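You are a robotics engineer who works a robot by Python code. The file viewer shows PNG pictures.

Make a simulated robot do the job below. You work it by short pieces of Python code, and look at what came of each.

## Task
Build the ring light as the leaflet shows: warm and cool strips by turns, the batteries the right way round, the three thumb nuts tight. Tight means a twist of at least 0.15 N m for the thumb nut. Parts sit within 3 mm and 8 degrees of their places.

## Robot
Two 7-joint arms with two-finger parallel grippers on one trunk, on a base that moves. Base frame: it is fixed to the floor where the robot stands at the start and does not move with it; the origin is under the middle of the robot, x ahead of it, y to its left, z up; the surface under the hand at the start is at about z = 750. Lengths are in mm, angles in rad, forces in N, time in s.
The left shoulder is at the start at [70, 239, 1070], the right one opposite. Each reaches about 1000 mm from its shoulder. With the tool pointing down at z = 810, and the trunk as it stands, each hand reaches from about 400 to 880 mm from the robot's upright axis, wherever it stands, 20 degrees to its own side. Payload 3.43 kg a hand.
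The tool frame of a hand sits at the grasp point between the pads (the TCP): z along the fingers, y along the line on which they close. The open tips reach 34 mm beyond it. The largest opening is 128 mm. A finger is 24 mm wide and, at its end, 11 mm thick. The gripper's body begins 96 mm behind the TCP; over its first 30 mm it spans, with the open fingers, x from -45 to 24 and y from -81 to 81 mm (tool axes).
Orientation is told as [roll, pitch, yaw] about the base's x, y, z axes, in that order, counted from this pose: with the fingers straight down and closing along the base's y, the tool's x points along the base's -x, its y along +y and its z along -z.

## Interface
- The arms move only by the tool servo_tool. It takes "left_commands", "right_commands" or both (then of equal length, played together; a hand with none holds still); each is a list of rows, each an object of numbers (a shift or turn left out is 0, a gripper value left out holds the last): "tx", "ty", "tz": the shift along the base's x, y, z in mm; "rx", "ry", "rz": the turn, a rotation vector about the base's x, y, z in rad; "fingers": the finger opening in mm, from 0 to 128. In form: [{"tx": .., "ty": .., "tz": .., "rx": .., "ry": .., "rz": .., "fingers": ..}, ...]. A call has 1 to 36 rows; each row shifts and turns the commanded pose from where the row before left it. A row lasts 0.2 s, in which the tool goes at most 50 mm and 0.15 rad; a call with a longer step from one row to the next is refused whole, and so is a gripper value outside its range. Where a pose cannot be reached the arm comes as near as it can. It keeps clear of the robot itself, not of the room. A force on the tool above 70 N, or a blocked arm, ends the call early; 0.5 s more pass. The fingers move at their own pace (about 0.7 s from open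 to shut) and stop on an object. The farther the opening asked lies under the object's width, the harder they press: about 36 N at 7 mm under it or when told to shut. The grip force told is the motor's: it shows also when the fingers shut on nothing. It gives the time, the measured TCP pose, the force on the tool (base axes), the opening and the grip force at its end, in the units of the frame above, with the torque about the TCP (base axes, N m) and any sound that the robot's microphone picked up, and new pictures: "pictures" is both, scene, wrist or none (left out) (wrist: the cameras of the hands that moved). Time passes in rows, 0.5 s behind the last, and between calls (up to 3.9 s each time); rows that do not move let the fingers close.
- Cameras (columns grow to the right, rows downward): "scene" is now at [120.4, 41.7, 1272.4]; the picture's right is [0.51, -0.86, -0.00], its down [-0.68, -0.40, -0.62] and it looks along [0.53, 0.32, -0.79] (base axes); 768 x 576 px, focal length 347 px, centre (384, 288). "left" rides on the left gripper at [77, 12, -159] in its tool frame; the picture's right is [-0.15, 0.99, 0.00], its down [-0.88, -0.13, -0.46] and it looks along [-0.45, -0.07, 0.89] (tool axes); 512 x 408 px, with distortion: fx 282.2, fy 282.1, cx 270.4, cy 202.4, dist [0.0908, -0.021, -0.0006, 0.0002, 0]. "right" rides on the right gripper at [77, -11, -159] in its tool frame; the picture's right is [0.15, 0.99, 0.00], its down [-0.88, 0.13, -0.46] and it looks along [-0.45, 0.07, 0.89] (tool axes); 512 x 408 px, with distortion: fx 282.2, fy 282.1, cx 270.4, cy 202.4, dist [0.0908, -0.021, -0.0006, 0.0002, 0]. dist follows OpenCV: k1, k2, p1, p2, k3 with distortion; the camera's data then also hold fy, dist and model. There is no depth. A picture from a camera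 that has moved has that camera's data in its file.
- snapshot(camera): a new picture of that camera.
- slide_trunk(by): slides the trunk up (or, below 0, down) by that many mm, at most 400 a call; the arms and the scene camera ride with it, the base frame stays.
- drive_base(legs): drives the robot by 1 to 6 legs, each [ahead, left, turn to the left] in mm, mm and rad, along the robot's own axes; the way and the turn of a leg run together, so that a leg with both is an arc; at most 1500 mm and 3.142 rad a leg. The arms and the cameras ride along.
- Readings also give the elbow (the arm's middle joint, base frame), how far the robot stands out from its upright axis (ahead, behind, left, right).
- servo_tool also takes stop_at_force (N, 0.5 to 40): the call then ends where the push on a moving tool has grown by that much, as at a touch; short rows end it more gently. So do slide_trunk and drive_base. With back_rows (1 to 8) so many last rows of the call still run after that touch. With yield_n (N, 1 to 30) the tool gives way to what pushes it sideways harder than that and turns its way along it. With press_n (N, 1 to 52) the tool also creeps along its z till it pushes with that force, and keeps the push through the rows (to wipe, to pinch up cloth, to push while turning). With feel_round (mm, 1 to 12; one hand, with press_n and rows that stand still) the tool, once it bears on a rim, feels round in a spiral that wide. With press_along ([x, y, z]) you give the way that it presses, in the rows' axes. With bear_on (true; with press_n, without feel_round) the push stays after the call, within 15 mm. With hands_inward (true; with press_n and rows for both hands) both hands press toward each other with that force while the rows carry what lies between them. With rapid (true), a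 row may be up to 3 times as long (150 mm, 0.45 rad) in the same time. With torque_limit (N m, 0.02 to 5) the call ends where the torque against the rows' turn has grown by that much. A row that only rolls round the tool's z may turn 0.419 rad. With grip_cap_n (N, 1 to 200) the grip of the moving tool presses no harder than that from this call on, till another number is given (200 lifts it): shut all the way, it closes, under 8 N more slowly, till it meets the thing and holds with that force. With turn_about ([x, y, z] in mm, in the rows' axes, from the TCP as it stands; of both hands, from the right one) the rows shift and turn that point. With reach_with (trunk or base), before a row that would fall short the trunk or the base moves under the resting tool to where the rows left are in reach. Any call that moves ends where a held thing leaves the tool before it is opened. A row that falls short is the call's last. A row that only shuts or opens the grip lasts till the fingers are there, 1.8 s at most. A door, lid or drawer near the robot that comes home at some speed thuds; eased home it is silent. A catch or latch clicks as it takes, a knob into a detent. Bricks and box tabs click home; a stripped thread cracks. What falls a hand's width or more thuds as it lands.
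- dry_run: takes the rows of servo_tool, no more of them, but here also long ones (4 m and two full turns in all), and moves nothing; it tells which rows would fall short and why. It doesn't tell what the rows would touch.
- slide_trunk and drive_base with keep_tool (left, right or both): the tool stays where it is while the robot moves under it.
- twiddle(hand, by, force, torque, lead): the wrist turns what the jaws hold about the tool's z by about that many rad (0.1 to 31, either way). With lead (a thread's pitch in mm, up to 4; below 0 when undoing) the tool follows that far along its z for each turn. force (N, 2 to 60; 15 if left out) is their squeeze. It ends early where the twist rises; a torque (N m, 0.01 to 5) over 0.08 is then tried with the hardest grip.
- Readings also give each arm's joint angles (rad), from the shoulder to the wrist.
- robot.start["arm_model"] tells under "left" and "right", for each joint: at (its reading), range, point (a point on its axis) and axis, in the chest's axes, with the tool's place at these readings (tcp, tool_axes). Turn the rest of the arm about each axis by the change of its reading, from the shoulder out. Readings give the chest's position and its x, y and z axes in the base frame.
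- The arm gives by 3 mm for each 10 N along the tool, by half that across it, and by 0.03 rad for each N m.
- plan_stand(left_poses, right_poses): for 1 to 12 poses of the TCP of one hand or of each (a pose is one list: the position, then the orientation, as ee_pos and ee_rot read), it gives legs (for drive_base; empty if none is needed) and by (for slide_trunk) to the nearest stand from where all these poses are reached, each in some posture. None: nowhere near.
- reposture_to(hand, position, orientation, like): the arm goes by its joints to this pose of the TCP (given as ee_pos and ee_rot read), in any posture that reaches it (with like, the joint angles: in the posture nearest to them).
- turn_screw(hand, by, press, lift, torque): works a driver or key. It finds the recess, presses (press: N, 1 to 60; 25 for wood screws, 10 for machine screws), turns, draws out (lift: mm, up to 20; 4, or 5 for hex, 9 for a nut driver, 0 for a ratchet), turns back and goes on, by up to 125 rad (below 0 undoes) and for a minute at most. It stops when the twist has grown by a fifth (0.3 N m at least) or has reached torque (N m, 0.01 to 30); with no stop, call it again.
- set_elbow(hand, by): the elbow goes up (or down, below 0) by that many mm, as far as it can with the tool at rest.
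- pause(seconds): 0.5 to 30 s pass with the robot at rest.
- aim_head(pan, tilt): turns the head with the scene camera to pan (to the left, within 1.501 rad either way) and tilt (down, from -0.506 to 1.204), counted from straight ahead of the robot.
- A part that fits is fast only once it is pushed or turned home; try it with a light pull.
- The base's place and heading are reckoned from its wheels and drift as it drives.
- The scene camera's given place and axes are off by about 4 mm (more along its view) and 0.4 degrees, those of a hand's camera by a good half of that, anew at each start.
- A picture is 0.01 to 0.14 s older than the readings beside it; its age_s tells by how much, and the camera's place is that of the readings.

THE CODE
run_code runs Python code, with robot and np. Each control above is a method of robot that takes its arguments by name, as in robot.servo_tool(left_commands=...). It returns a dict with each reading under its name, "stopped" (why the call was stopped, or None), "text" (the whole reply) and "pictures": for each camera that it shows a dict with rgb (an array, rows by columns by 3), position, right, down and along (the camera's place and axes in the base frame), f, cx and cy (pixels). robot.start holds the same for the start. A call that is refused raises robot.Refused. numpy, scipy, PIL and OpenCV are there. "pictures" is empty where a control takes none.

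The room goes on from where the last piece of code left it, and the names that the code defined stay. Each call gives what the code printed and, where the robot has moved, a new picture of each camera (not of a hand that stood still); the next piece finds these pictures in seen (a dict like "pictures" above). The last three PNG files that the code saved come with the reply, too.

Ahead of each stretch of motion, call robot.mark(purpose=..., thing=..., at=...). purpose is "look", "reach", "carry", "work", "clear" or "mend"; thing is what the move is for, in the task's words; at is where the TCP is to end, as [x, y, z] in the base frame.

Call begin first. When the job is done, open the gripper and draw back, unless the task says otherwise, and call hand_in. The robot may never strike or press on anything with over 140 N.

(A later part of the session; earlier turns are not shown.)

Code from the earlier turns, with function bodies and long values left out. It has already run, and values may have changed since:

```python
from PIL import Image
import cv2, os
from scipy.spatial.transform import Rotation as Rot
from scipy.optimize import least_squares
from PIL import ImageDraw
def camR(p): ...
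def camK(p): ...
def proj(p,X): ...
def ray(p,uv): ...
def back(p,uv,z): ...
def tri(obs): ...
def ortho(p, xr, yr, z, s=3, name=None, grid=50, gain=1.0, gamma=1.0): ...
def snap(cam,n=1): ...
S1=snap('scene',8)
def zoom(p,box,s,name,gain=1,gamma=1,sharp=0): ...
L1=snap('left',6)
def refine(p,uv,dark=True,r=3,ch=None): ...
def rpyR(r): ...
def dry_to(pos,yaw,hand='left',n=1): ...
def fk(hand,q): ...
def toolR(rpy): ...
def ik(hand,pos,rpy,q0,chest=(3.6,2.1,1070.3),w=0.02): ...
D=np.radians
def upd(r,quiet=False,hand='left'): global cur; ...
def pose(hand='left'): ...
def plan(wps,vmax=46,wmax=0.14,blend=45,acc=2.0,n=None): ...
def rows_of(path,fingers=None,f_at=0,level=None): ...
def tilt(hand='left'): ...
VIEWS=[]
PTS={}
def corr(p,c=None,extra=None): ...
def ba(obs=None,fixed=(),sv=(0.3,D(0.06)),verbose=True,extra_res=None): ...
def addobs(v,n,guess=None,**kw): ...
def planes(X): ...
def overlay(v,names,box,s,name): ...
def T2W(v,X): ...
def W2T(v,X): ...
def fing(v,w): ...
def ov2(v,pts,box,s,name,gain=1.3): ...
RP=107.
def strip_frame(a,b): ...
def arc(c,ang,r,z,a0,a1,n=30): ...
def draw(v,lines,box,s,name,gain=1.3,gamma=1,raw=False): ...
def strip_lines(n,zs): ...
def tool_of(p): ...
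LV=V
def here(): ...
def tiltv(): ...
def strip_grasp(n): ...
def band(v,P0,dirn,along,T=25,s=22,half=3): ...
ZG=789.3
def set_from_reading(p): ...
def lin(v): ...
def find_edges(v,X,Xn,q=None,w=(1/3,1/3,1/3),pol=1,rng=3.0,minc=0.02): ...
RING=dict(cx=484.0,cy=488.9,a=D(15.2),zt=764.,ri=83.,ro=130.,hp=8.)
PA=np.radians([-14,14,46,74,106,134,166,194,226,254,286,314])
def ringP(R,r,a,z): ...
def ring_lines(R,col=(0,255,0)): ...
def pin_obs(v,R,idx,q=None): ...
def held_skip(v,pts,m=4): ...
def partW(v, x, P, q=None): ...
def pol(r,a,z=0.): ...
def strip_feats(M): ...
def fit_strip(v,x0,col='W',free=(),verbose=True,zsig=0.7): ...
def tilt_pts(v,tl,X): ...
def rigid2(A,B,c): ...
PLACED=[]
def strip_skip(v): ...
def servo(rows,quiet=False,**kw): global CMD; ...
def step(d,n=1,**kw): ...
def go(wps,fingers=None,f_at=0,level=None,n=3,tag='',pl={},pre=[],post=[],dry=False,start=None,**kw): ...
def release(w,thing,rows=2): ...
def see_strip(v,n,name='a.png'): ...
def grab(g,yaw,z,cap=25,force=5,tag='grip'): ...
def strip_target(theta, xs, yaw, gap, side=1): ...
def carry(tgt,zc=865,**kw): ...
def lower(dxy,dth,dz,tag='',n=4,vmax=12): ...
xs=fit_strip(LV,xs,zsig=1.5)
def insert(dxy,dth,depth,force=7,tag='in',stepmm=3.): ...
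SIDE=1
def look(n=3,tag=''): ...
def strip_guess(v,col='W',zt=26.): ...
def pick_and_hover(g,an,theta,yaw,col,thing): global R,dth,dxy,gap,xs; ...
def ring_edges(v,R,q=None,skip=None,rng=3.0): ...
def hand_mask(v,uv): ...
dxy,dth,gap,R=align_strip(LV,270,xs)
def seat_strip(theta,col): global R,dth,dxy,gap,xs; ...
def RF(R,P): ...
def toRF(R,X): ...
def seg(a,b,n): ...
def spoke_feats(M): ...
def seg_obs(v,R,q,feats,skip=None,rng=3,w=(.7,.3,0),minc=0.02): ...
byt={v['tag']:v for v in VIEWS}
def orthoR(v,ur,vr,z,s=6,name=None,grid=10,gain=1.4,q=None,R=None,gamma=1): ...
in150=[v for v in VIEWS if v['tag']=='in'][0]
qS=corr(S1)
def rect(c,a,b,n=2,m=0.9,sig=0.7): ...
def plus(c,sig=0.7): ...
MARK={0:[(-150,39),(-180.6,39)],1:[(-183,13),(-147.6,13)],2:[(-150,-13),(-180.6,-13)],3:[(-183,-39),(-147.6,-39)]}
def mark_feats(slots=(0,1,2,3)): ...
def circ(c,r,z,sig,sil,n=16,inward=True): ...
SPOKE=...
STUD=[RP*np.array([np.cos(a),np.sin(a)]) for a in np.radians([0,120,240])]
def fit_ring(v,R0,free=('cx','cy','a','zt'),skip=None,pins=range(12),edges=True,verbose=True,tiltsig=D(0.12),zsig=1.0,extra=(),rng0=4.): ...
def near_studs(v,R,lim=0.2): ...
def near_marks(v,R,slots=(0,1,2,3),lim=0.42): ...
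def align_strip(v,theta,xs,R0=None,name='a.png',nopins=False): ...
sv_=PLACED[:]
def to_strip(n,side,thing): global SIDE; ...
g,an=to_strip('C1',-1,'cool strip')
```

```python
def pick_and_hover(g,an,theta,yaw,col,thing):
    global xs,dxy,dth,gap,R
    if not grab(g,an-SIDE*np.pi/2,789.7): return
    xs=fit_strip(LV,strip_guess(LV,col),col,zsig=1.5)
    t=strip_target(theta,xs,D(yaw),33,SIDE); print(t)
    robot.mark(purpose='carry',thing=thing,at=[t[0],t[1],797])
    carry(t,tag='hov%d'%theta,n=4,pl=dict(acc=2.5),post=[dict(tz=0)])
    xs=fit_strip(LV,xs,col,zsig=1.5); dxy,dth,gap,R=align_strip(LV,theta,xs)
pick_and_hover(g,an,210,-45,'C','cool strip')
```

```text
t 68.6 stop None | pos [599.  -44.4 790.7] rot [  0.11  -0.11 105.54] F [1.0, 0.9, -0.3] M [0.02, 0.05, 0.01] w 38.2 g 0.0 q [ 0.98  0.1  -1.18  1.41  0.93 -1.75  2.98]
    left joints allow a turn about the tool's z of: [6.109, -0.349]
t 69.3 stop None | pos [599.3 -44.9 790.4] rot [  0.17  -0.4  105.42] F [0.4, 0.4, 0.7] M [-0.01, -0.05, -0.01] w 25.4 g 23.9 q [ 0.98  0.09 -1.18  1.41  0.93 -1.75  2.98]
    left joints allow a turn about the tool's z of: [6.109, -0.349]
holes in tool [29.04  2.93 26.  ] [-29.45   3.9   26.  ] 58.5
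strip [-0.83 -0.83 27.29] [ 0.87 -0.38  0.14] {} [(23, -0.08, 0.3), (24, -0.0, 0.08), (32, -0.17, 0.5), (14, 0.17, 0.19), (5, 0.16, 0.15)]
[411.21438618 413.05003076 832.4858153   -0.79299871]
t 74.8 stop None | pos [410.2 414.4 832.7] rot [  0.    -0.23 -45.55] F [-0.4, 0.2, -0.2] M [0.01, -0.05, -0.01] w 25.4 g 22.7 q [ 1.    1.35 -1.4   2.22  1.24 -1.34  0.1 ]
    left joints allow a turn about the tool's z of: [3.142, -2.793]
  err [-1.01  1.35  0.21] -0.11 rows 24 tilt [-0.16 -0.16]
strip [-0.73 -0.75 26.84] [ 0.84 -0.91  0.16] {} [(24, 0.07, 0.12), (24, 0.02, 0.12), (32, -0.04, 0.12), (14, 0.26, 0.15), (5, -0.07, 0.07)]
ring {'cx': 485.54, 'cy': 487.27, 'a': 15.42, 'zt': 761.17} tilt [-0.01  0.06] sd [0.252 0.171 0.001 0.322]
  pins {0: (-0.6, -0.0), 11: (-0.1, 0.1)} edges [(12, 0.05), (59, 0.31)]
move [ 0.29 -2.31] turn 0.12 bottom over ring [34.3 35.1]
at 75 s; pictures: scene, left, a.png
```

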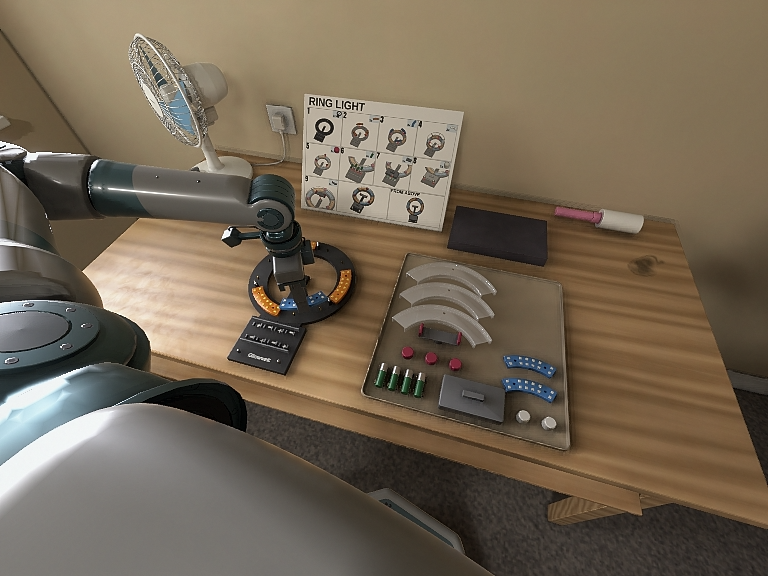

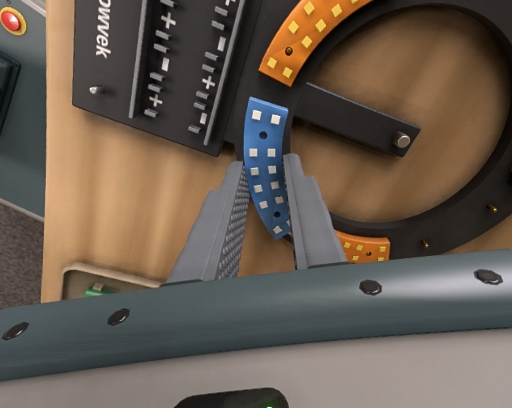

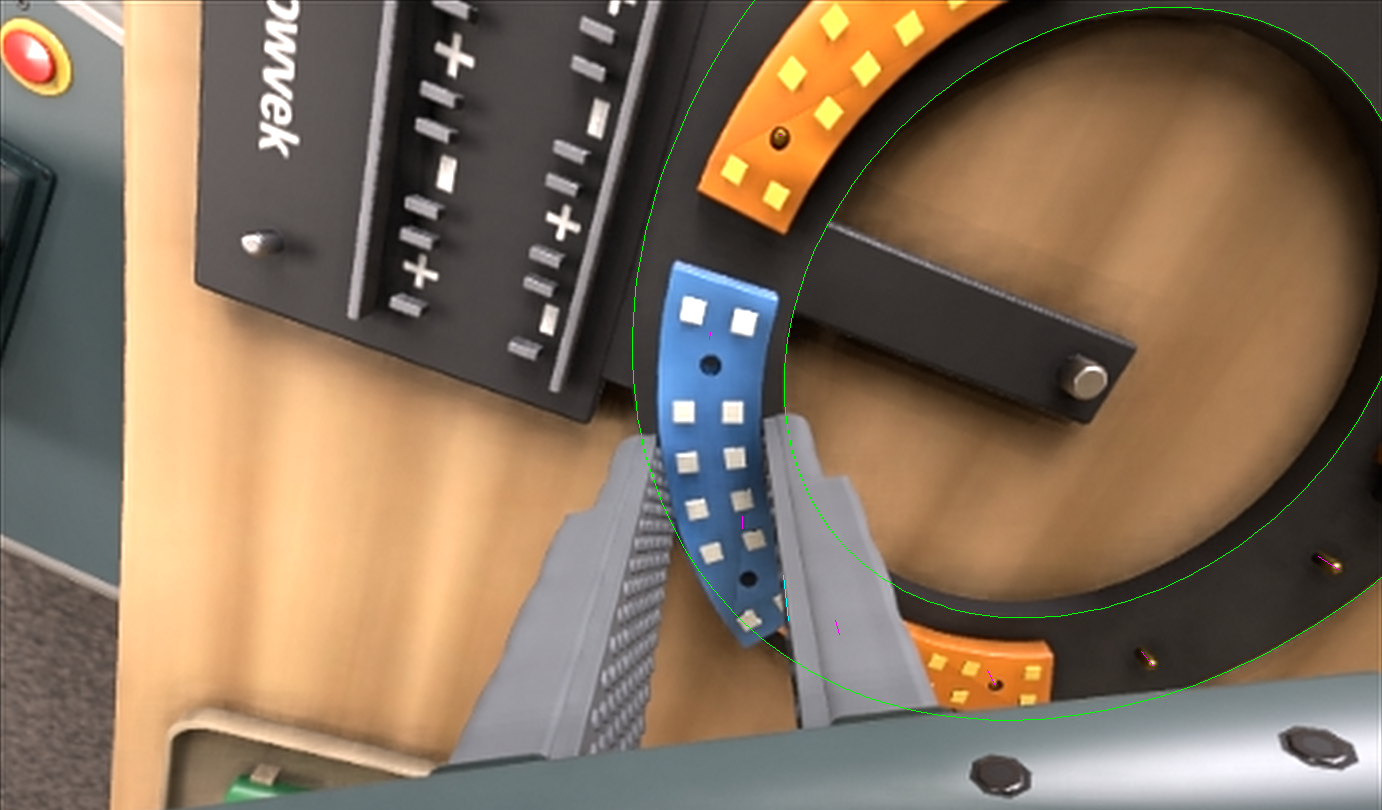

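```python
H210=LV
seat_strip(210,'C')
```

```text
t 76.2 stop None | pos [411.6 410.5 811.1] rot [  0.    -0.23 -45.55] F [-0.1, -0.7, 0.1] M [0.01, -0.02, 0.01] w 25.4 g 23.3 q [ 0.96  1.32 -1.41  2.19  1.19 -1.31  0.11]
    left joints allow a turn about the tool's z of: [3.142, -2.793]
  err [ 1.11 -1.59  0.6 ] -0.12 rows 5 tilt [-0.16 -0.16]
strip [-0.74 -0.75 26.83] [ 0.84 -0.89  0.07] {} [(24, 0.06, 0.12), (24, 0.03, 0.11), (32, -0.02, 0.12), (14, 0.21, 0.17), (5, -0.04, 0.05)]
ring {'cx': 485.86, 'cy': 486.81, 'a': 15.31, 'zt': 761.72} tilt [0.   0.04] sd [0.227 0.347 0.002 0.438]
  pins {} edges [(2, 0.25), (56, 0.3)]
move [-0.94  1.28] turn 0.02 bottom over ring [12.2 12.9]
t 78.3 stop stopped in row 8 (left hand): the force on the tool changed by as much as was asked; the commanded pose now lies on the row's line, as far along as the tool got | pos [410.  412.3 797.9] rot [  0.    -0.23 -45.55] F [0.2, 0.2, 0.1] M [0.0, 0.02, 0.0] w 25.4 g 22.9 q [ 0.94  1.32 -1.42  2.17  1.17 -1.28  0.11]
    left joints allow a turn about the tool's z of: [3.142, -2.967] | stopped in row 8 (left hand): the force on the tool changed by as much as was asked; the commanded pose now lies on the row's line, as far along as the tool got
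strip [-0.72 -0.8  26.97] [ 0.74 -0.72  0.09] {} [(24, -0.09, 0.23), (24, 0.0, 0.11), (32, -0.01, 0.13), (14, 0.24, 0.19), (5, 0.13, 0.05)]
ring {'cx': 484.91, 'cy': 486.72, 'a': 15.26, 'zt': 761.42} tilt [0.01 0.04] sd [0.203 0.284 0.002 0.406]
  pins {} edges [(5, 0.19), (56, 0.31)]
move [-0.35 -0.5 ] turn 0.07 bottom over ring [-0.8 -0.2]
at 78 s; pictures: scene, left, c.png, a.png, b.png
```

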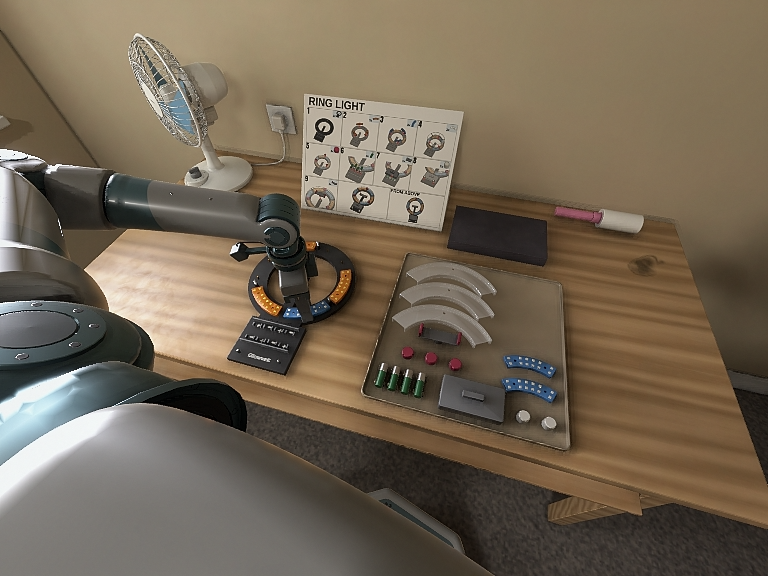

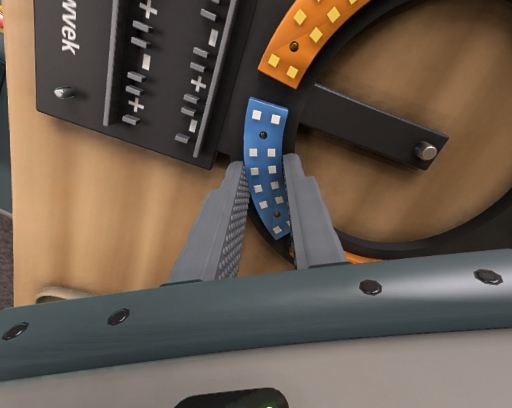

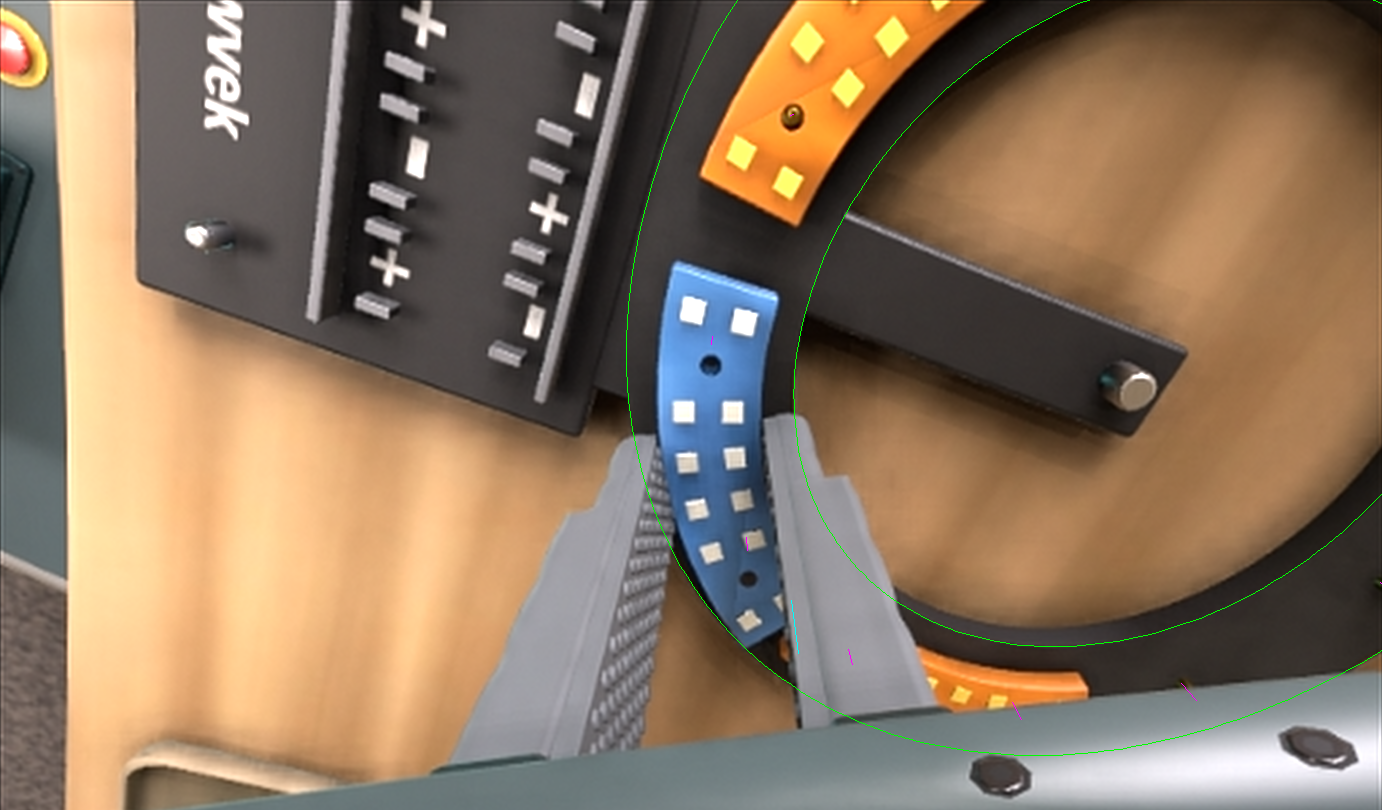

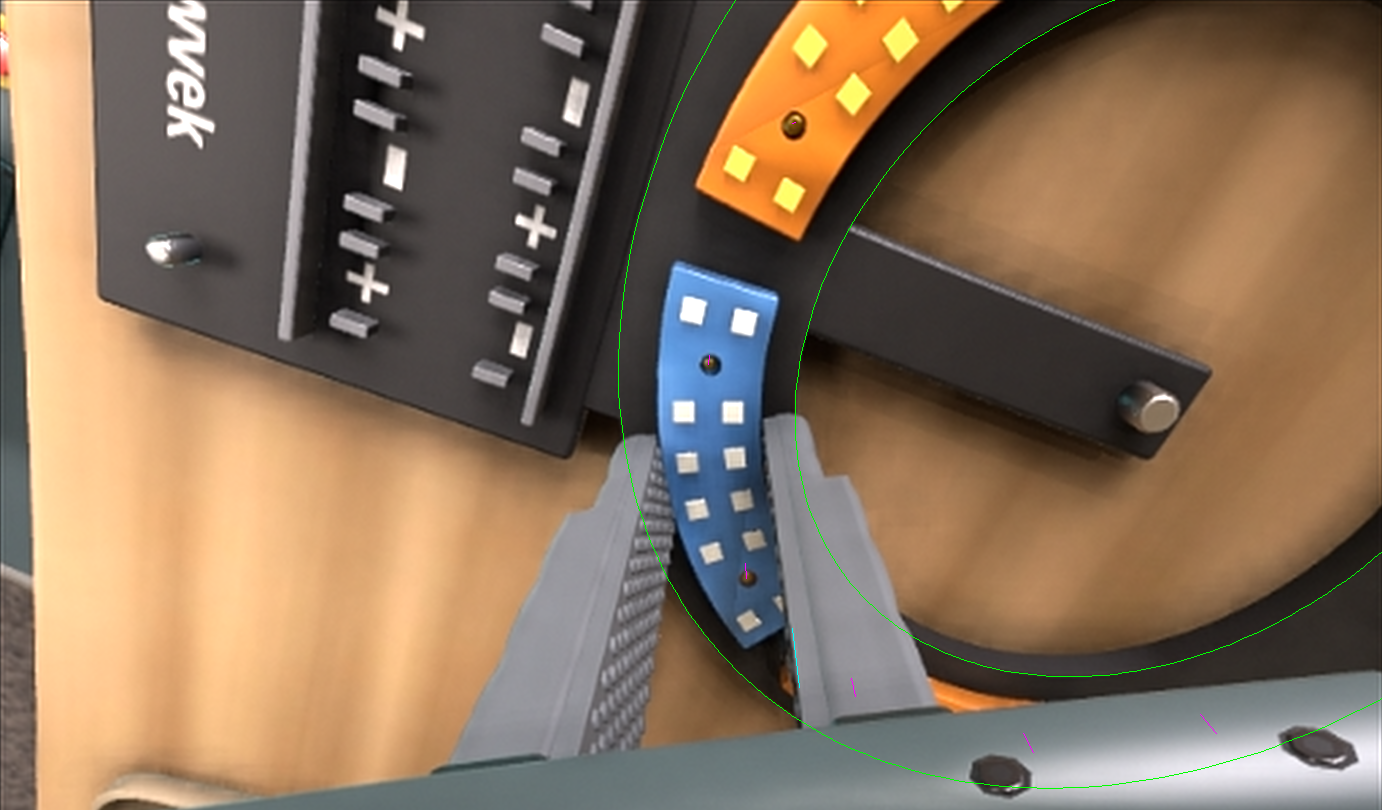

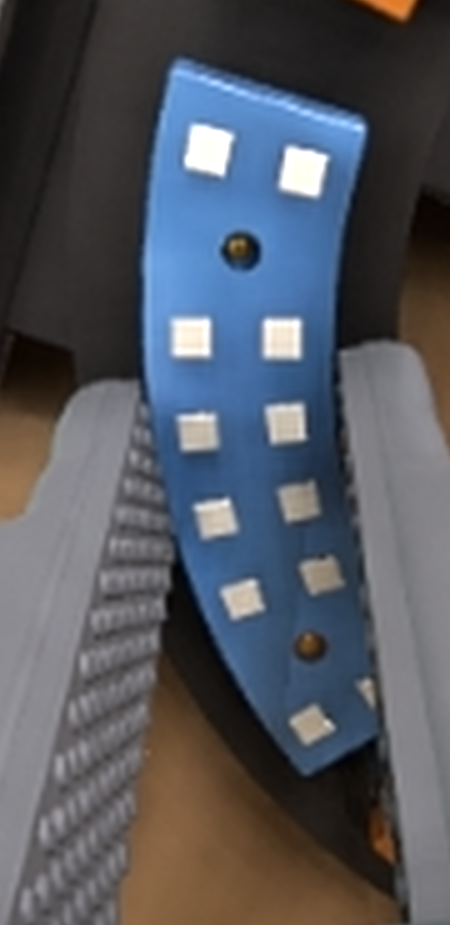

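```python
PLACED.append(210)
release(38,'cool strip')
g,an=to_strip('C2',1,'cool strip')
Image.open('a.png').save('b.png')
if np.linalg.norm(g-here()[:2])<4: pick_and_hover(g,an,90,15,'C','cool strip')
```

```text
t 83.3 stop None | pos [549.8 -56.2 808.9] rot [ -0.17   0.   -74.03] F [-0.5, 0.7, 0.0] M [-0.01, 0.02, -0.02] w 38.2 g 0.1 q [ 1.16  0.16 -1.48  1.59  1.17 -1.59  0.12]
    left joints allow a turn about the tool's z of: [3.142, -3.142]
  err [-0.61  0.4  -1.1 ] 0.39 rows 16 tilt [-0.05  0.17]
C2a [-1.7 -0.3  0. ] C2b [-2.1 -0.3  0. ] chord 59.01
[-1.31003242 -0.72376466] -0.7604763407291364
t 84.6 stop None | pos [549.7 -56.2 789.5] rot [ -0.23  -0.52 -74.94] F [-0.2, 0.3, 0.2] M [-0.02, 0.03, 0.0] w 38.2 g 0.0 q [ 1.14  0.16 -1.5   1.57  1.14 -1.56  0.09]
    left joints allow a turn about the tool's z of: [3.142, -3.316]
t 85.3 stop None | pos [549.5 -57.7 790.2] rot [  0.    -0.29 -74.89] F [0.8, -0.4, -0.1] M [0.03, -0.04, -0.02] w 25.5 g 23.2 q [ 1.14  0.15 -1.5   1.57  1.14 -1.56  0.1 ]
    left joints allow a turn about the tool's z of: [3.142, -3.316]
holes in tool [29.85 -3.46 26.  ] [-28.82  -3.53  26.  ] 58.67
strip [-0.04  0.66 26.88] [0.1  0.48 0.04] {} [(24, -0.1, 0.06), (24, 0.09, 0.11), (13, -0.16, 0.09), (16, 0.04, 0.14), (10, -0.08, 0.15)]
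[457.97000339 590.59363369 832.08329847   0.2674904 ]
t 90.4 stop None | pos [460.  591.4 832.4] rot [ 0.11 -0.06 15.07] F [0.2, 0.5, -0.4] M [-0.02, -0.02, 0.0] w 25.5 g 23.6 q [ 0.87  1.44 -1.2   1.76  1.42 -1.26  0.58]
    left joints allow a turn about the tool's z of: [3.491, -2.269]
  err [2.03 0.81 0.32] -0.26 rows 20 tilt [ 0.13 -0.03]
strip [-0.16  0.71 27.24] [ 0.25 -0.05 -0.01] {} [(24, -0.05, 0.08), (24, 0.09, 0.09), (12, 0.08, 0.15), (20, -0.06, 0.11), (10, 0.02, 0.19)]
ring {'cx': 486.58, 'cy': 488.15, 'a': 15.38, 'zt': 762.09} tilt [0.01 0.02] sd [0.187 0.182 0.001 0.411]
  pins {0: (-0.3, 0.1), 11: (-0.3, -0.0)} edges [(27, 0.09), (21, 0.51)]
move [-1.77 -0.9 ] turn 0.06 bottom over ring [33.  33.1]
at 90 s; pictures: scene, left, b.png, a.png
```

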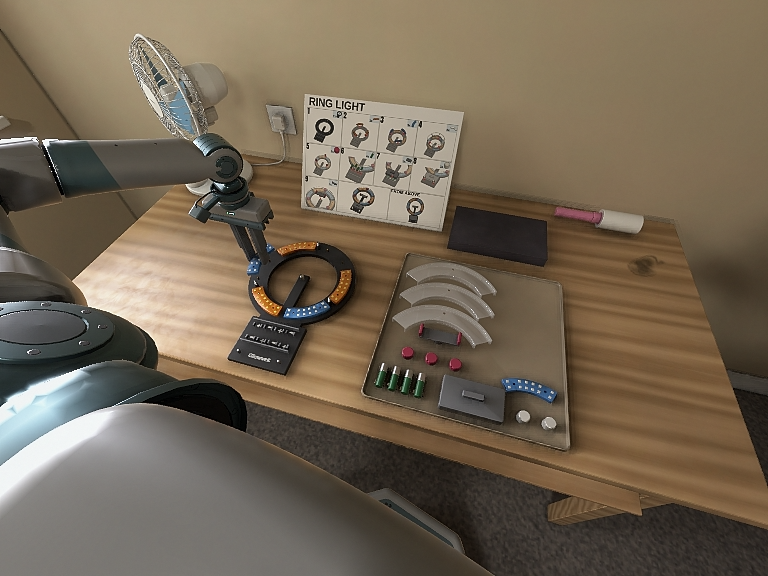

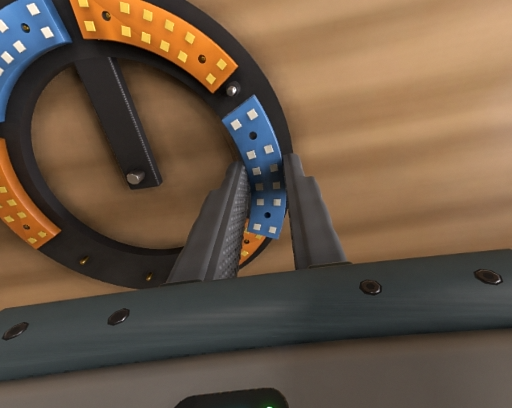

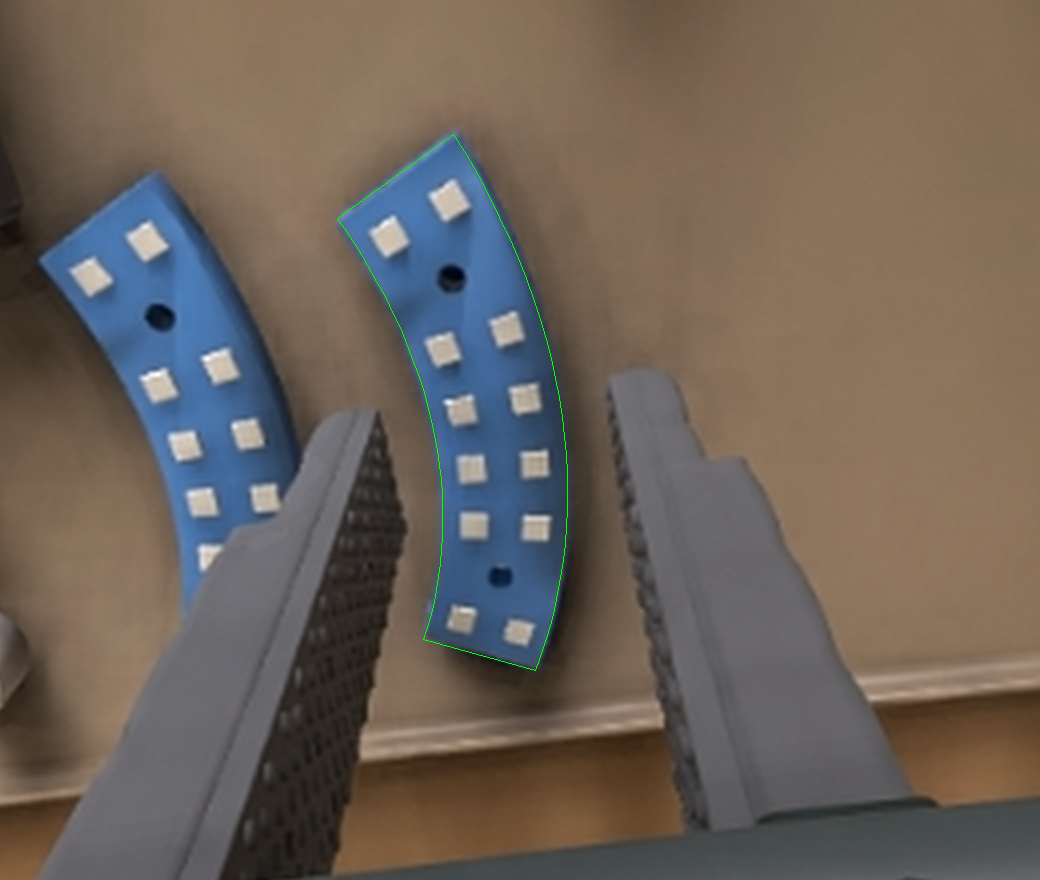

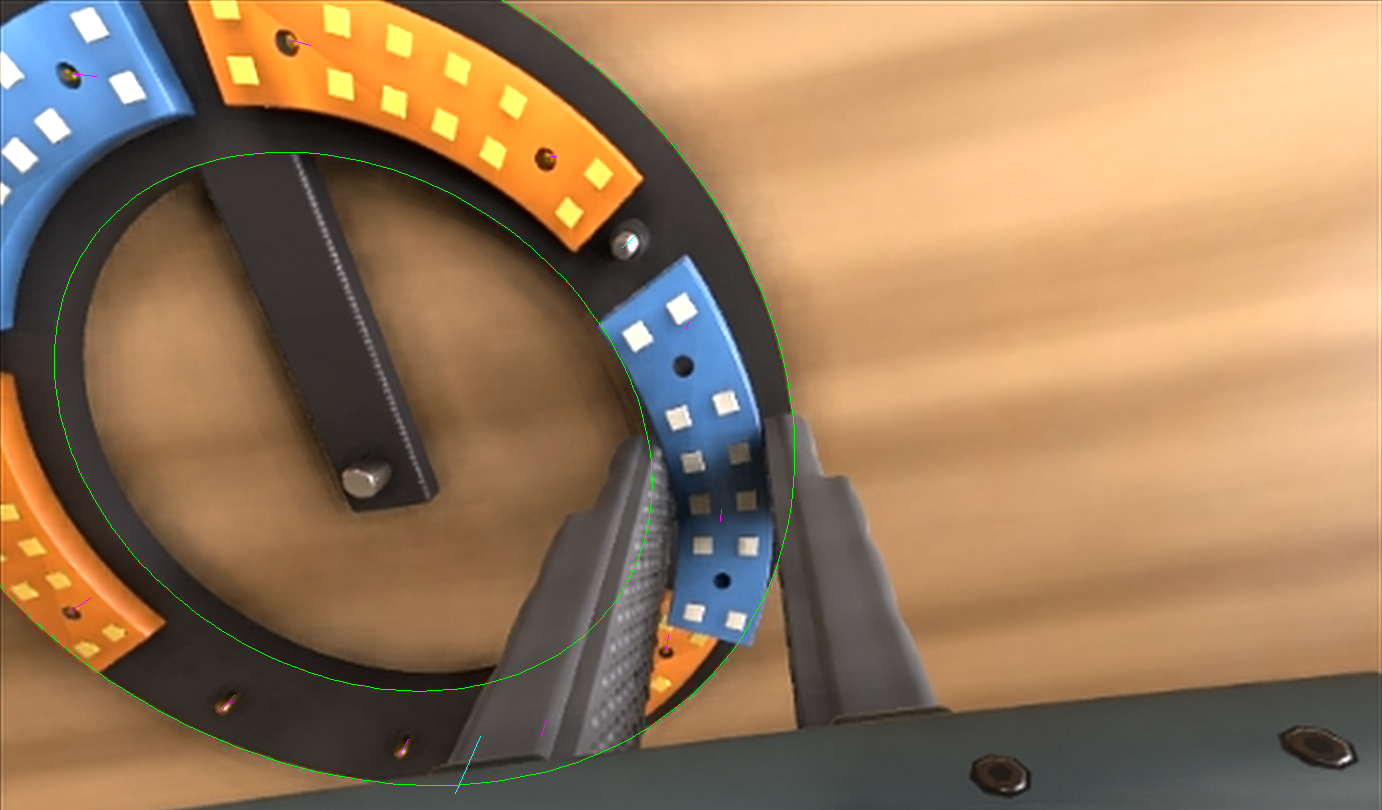

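```python
seat_strip(90,'C')
os.remove('c.png')
```

```text
t 91.5 stop None | pos [456.6 589.  811.6] rot [ 0.   -0.06 15.07] F [-0.8, 0.2, -0.6] M [-0.03, 0.0, -0.04] w 25.5 g 22.6 q [ 0.84  1.43 -1.22  1.75  1.4  -1.22  0.59]
    left joints allow a turn about the tool's z of: [3.491, -2.269]
  err [-1.63 -1.5  -0.24] -0.06 rows 5 tilt [ 0.01 -0.06]
strip [-0.22  0.66 27.37] [ 0.29  0.01 -0.25] {} [(24, -0.01, 0.17), (24, 0.07, 0.09), (12, 0.07, 0.16), (20, -0.03, 0.16), (10, -0.1, 0.07)]
ring {'cx': 486.88, 'cy': 487.53, 'a': 15.38, 'zt': 762.06} tilt [0.04 0.02] sd [0.211 0.173 0.001 0.384]
  pins {11: (-0.4, -0.0)} edges [(20, 0.1), (16, 0.5)]
move [1.86 0.93] turn 0.02 bottom over ring [12.1 12.2]
t 93.7 stop stopped in row 8 (left hand): the force on the tool changed by as much as was asked; the commanded pose now lies on the row's line, as far along as the tool got | pos [458.1 590.9 796.9] rot [ 0.   -0.11 15.07] F [-0.5, 0.3, 0.5] M [0.0, -0.05, 0.05] w 25.5 g 23.3 q [ 0.82  1.42 -1.22  1.72  1.39 -1.2   0.58]
    left joints allow a turn about the tool's z of: [3.491, -2.443] | stopped in row 8 (left hand): the force on the tool changed by as much as was asked; the commanded pose now lies on the row's line, as far along as the tool got
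strip [-0.09  0.7  27.17] [ 0.23  0.08 -0.05] {} [(24, -0.07, 0.07), (24, -0.02, 0.07), (12, 0.11, 0.14), (17, 0.01, 0.09), (10, -0.04, 0.08)]
ring {'cx': 486.26, 'cy': 487.8, 'a': 15.5, 'zt': 761.49} tilt [-0.05 -0.05] sd [0.448 0.204 0.003 0.484]
  pins {} edges [(2, 0.08), (15, 0.09), (7, 0.1)]
move [-0.42 -0.68] turn 0.19 bottom over ring [-1.8 -1.7]
at 94 s; pictures: scene, left, a.png, b.png
```

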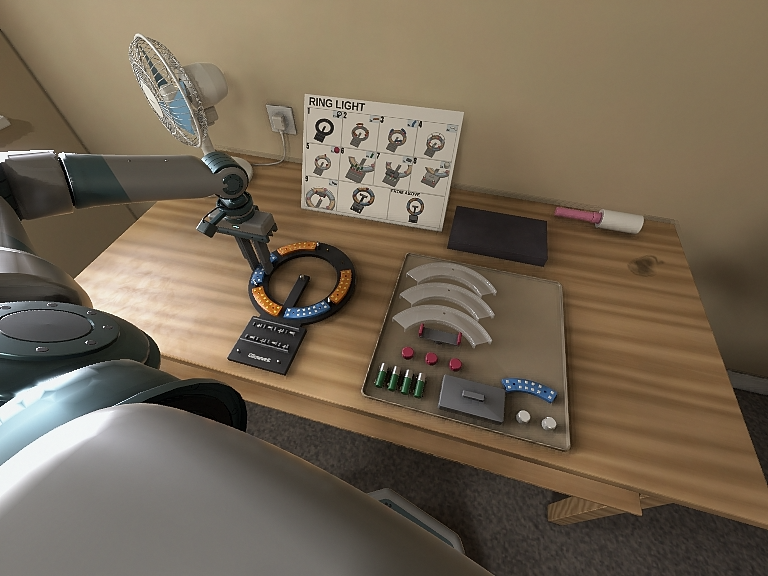

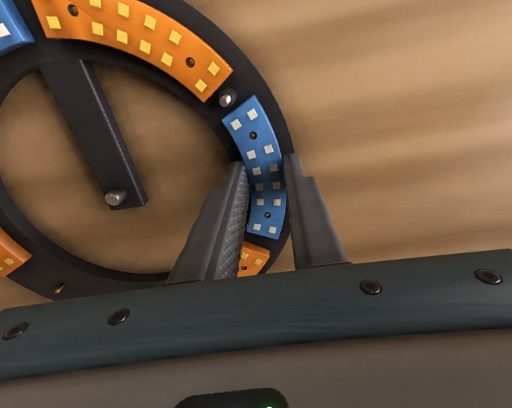

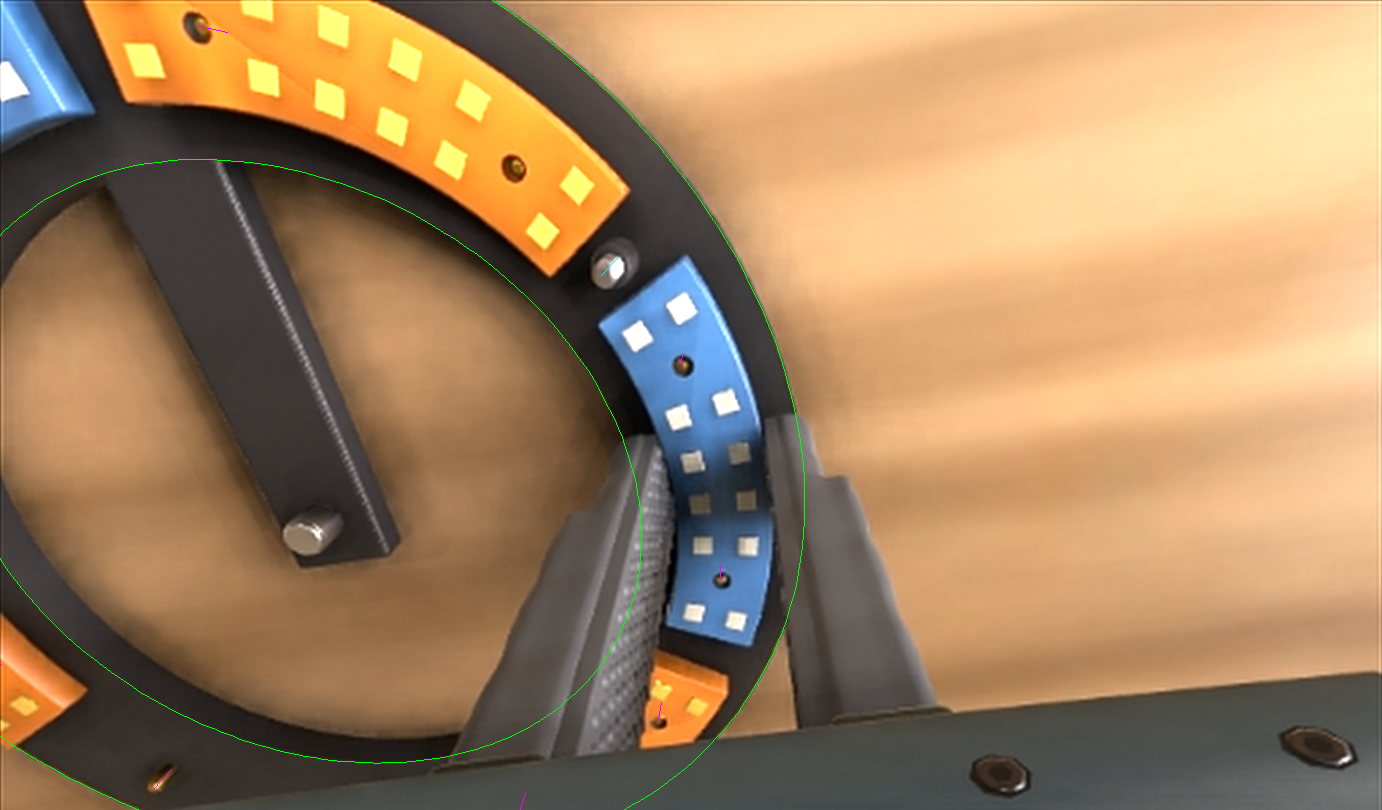

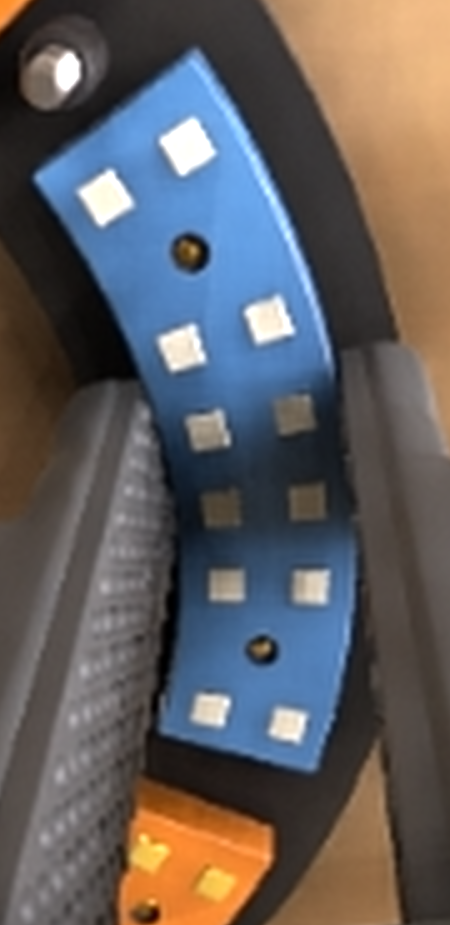

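```python
PLACED.append(90)
release(38,'cool strip')
for k in 'ab': PTS['C3'+k]=PTS['C3'+k]+[-1.,0,0]
g,an=to_strip('C3',1,'cool strip')
Image.open('a.png').save('b.png'); PREC3=LV
if np.linalg.norm(g-here()[:2])<4: pick_and_hover(g,an,330,-105,'C','cool strip')
```

```text
t 99.5 stop None | pos [498.2 -69.5 810.9] rot [  0.    -0.23 -74.48] F [0.3, 0.1, 0.1] M [0.04, -0.04, -0.03] w 38.4 g 0.1 q [ 1.11  0.14 -1.48  1.73  1.12 -1.66  0.24]
    left joints allow a turn about the tool's z of: [3.316, -2.967]
  err [-1.3  0.9  0.9] 0.1 rows 20 tilt [-0.22 -0.06]
C3a [-0.4  0.   0. ] C3b [-0.6  0.2  0. ] chord 58.99
[ 0.80112735 -0.79959669] -0.2169449011861766
t 100.9 stop None | pos [498.7 -70.9 789.6] rot [ -0.06  -0.23 -74.48] F [-0.9, -0.4, 0.3] M [0.01, -0.03, -0.03] w 38.4 g 0.0 q [ 1.09  0.14 -1.5   1.7   1.09 -1.62  0.22]
    left joints allow a turn about the tool's z of: [3.316, -3.142]
t 101.8 stop None | pos [499.2 -70.9 789.6] rot [ -0.06  -0.17 -74.6 ] F [-0.5, 1.1, 2.2] M [-0.01, -0.03, 0.0] w 25.7 g 23.3 q [ 1.09  0.14 -1.5   1.69  1.09 -1.62  0.22]
    left joints allow a turn about the tool's z of: [3.316, -3.142]
holes in tool [30.69 -3.4  26.  ] [-28.13  -3.52  26.  ] 58.82
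strip [ 0.63  0.66 27.23] [0.07 0.12 0.03] {} [(24, 0.03, 0.1), (24, 0.11, 0.11), (14, -0.11, 0.08), (17, 0.02, 0.07), (10, -0.05, 0.14)]
[589.06241142 460.73717025 832.43468611  -1.82632829]
t 106.2 stop None | pos [590.3 460.6 832.3] rot [   0.11   -0.4  -104.62] F [0.3, 0.3, -0.4] M [0.02, 0.01, 0.02] w 25.7 g 24.2 q [ 1.15  1.08 -1.37  1.6   1.37 -1.4  -1.3 ]
    left joints allow a turn about the tool's z of: [1.571, -4.363]
  err [ 1.24 -0.14 -0.13] 0.02 rows 17 tilt [-0.42 -0.01]
strip [ 0.71  0.65 27.  ] [0.14 0.19 0.25] {} [(24, 0.04, 0.09), (24, 0.07, 0.09), (14, -0.11, 0.17), (15, 0.14, 0.09), (10, 0.06, 0.19)]
ring {'cx': 487.7, 'cy': 488.09, 'a': 15.25, 'zt': 763.02} tilt [ 0.   -0.07] sd [0.232 0.36  0.003 0.928]
  pins {} edges [(10, 0.19), (3, 0.05), (20, 0.45)]
move [ 0.04 -0.04] turn -0.27 bottom over ring [32.2 32.4]
at 106 s; pictures: scene, left, b.png, a.png
```

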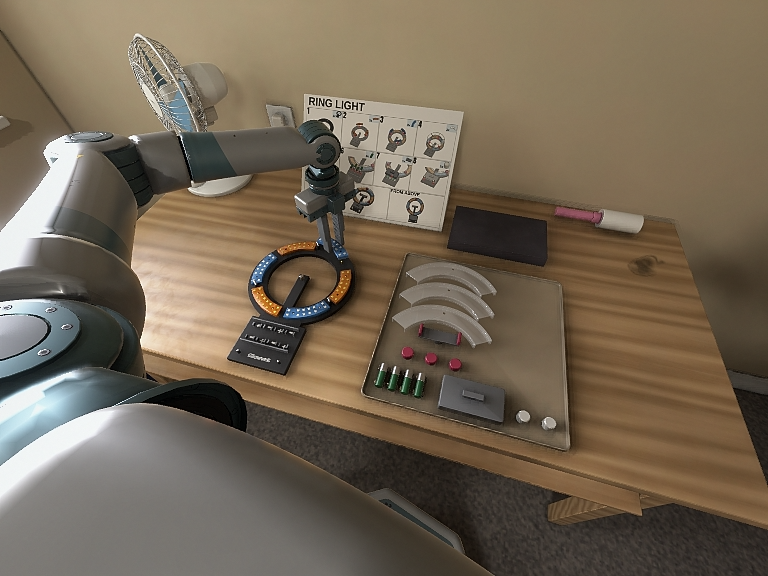

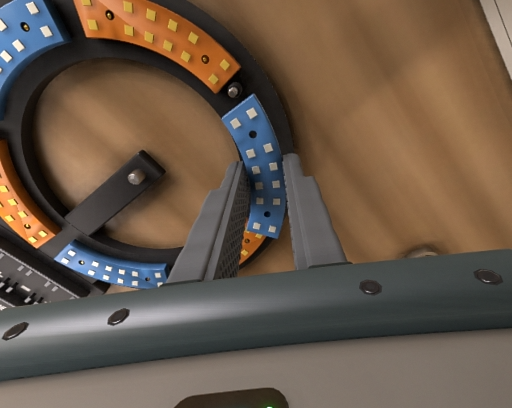

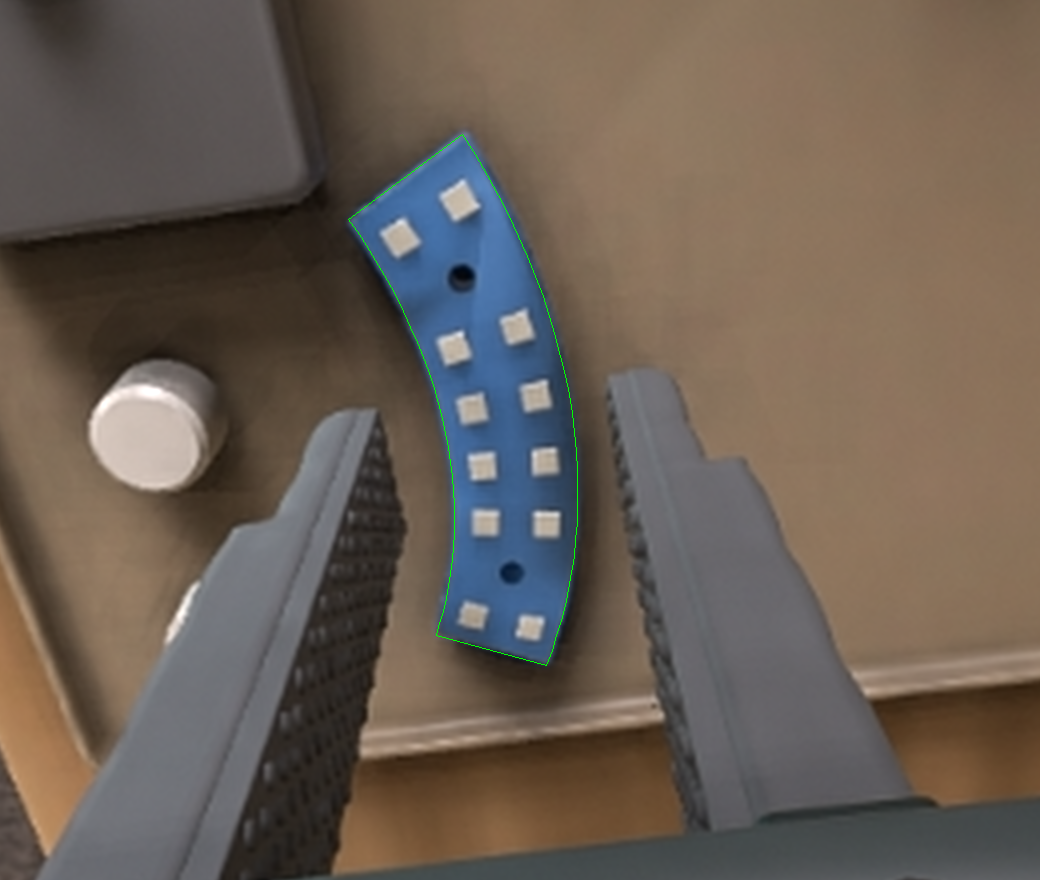

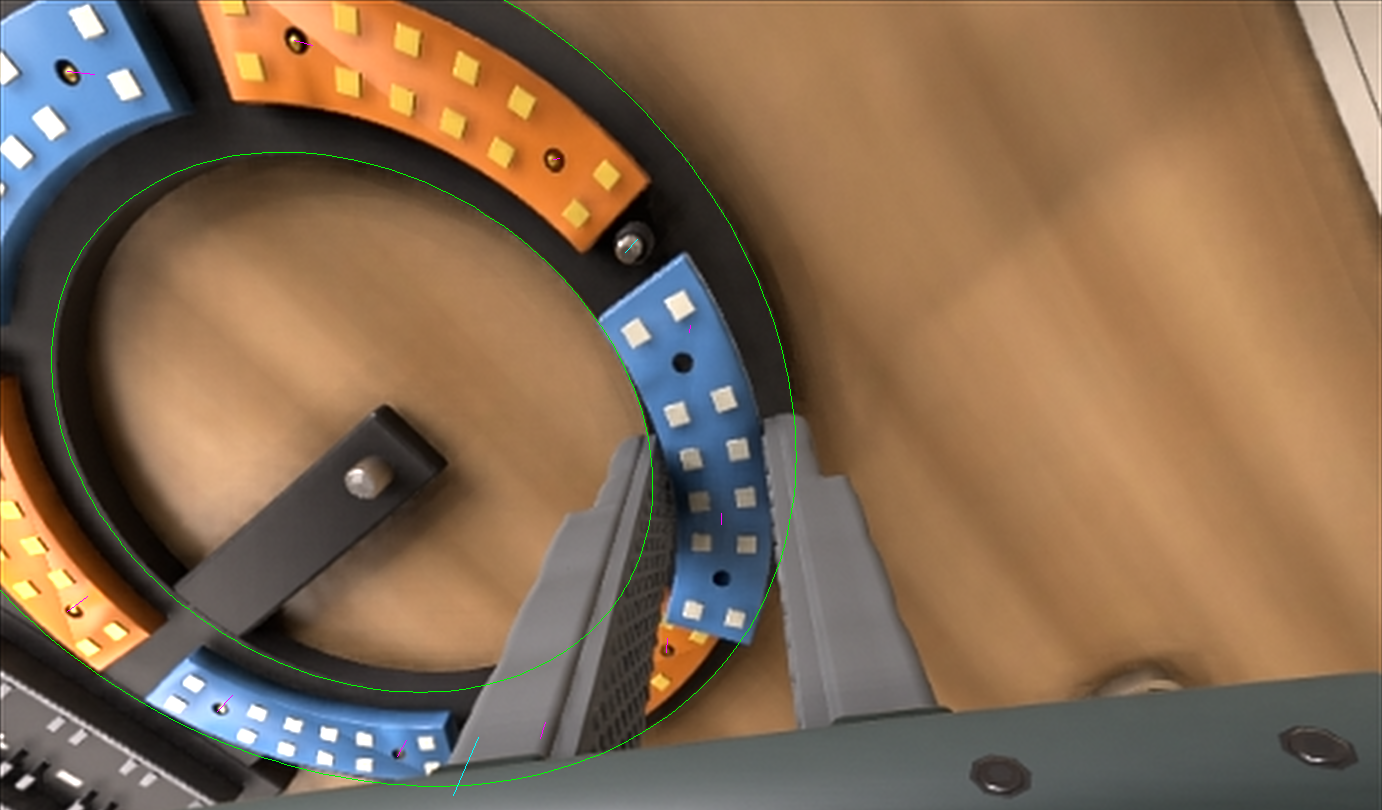

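```python
H330=LV
seat_strip(330,'C')
```

```text
t 107.3 stop None | pos [590.6 461.7 812.7] rot [   0.17   -0.17 -105.14] F [-0.3, 0.0, 0.1] M [-0.04, -0.02, 0.01] w 25.7 g 23.4 q [ 1.12  1.07 -1.38  1.59  1.35 -1.37 -1.31]
    left joints allow a turn about the tool's z of: [1.571, -4.363]
  err [0.26 1.14 0.18] -0.24 rows 5 tilt [-0.21 -0.12]
strip [ 0.78  0.68 26.77] [0.15 0.43 0.07] {} [(24, 0.03, 0.11), (24, 0.05, 0.09), (14, -0.07, 0.14), (15, 0.17, 0.08), (10, -0.07, 0.14)]
ring {'cx': 487.98, 'cy': 489.08, 'a': 15.01, 'zt': 763.53} tilt [-0.01 -0.08] sd [0.191 0.27  0.002 0.756]
  pins {} edges [(9, 0.21), (4, 0.1), (25, 0.42)]
move [-0.26 -0.82] turn -0.0 bottom over ring [12.5 12.3]
t 109.5 stop stopped in row 8 (left hand): the force on the tool changed by as much as was asked; the commanded pose now lies on the row's line, as far along as the tool got | pos [589.7 459.6 797.7] rot [   0.06   -0.17 -105.14] F [-0.6, 0.4, 0.4] M [0.01, -0.03, 0.03] w 25.7 g 23.4 q [ 1.1   1.05 -1.38  1.57  1.34 -1.35 -1.31]
    left joints allow a turn about the tool's z of: [1.571, -4.363] | stopped in row 8 (left hand): the force on the tool changed by as much as was asked; the commanded pose now lies on the row's line, as far along as the tool got
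strip [ 0.81  0.64 26.76] [0.25 0.52 0.04] {} [(24, -0.06, 0.13), (24, -0.03, 0.1), (13, 0.04, 0.15), (15, 0.1, 0.08), (10, 0.01, 0.1)]
ring {'cx': 487.13, 'cy': 487.05, 'a': 15.75, 'zt': 762.75} tilt [ 0.02 -0.06] sd [0.314 0.275 0.003 1.06 ]
  pins {} edges [(14, 0.12), (22, 0.45)]
move [0.25 0.5 ] turn 0.63 bottom over ring [-1.6 -2. ]
at 110 s; pictures: scene, left, c.png, a.png, b.png
```

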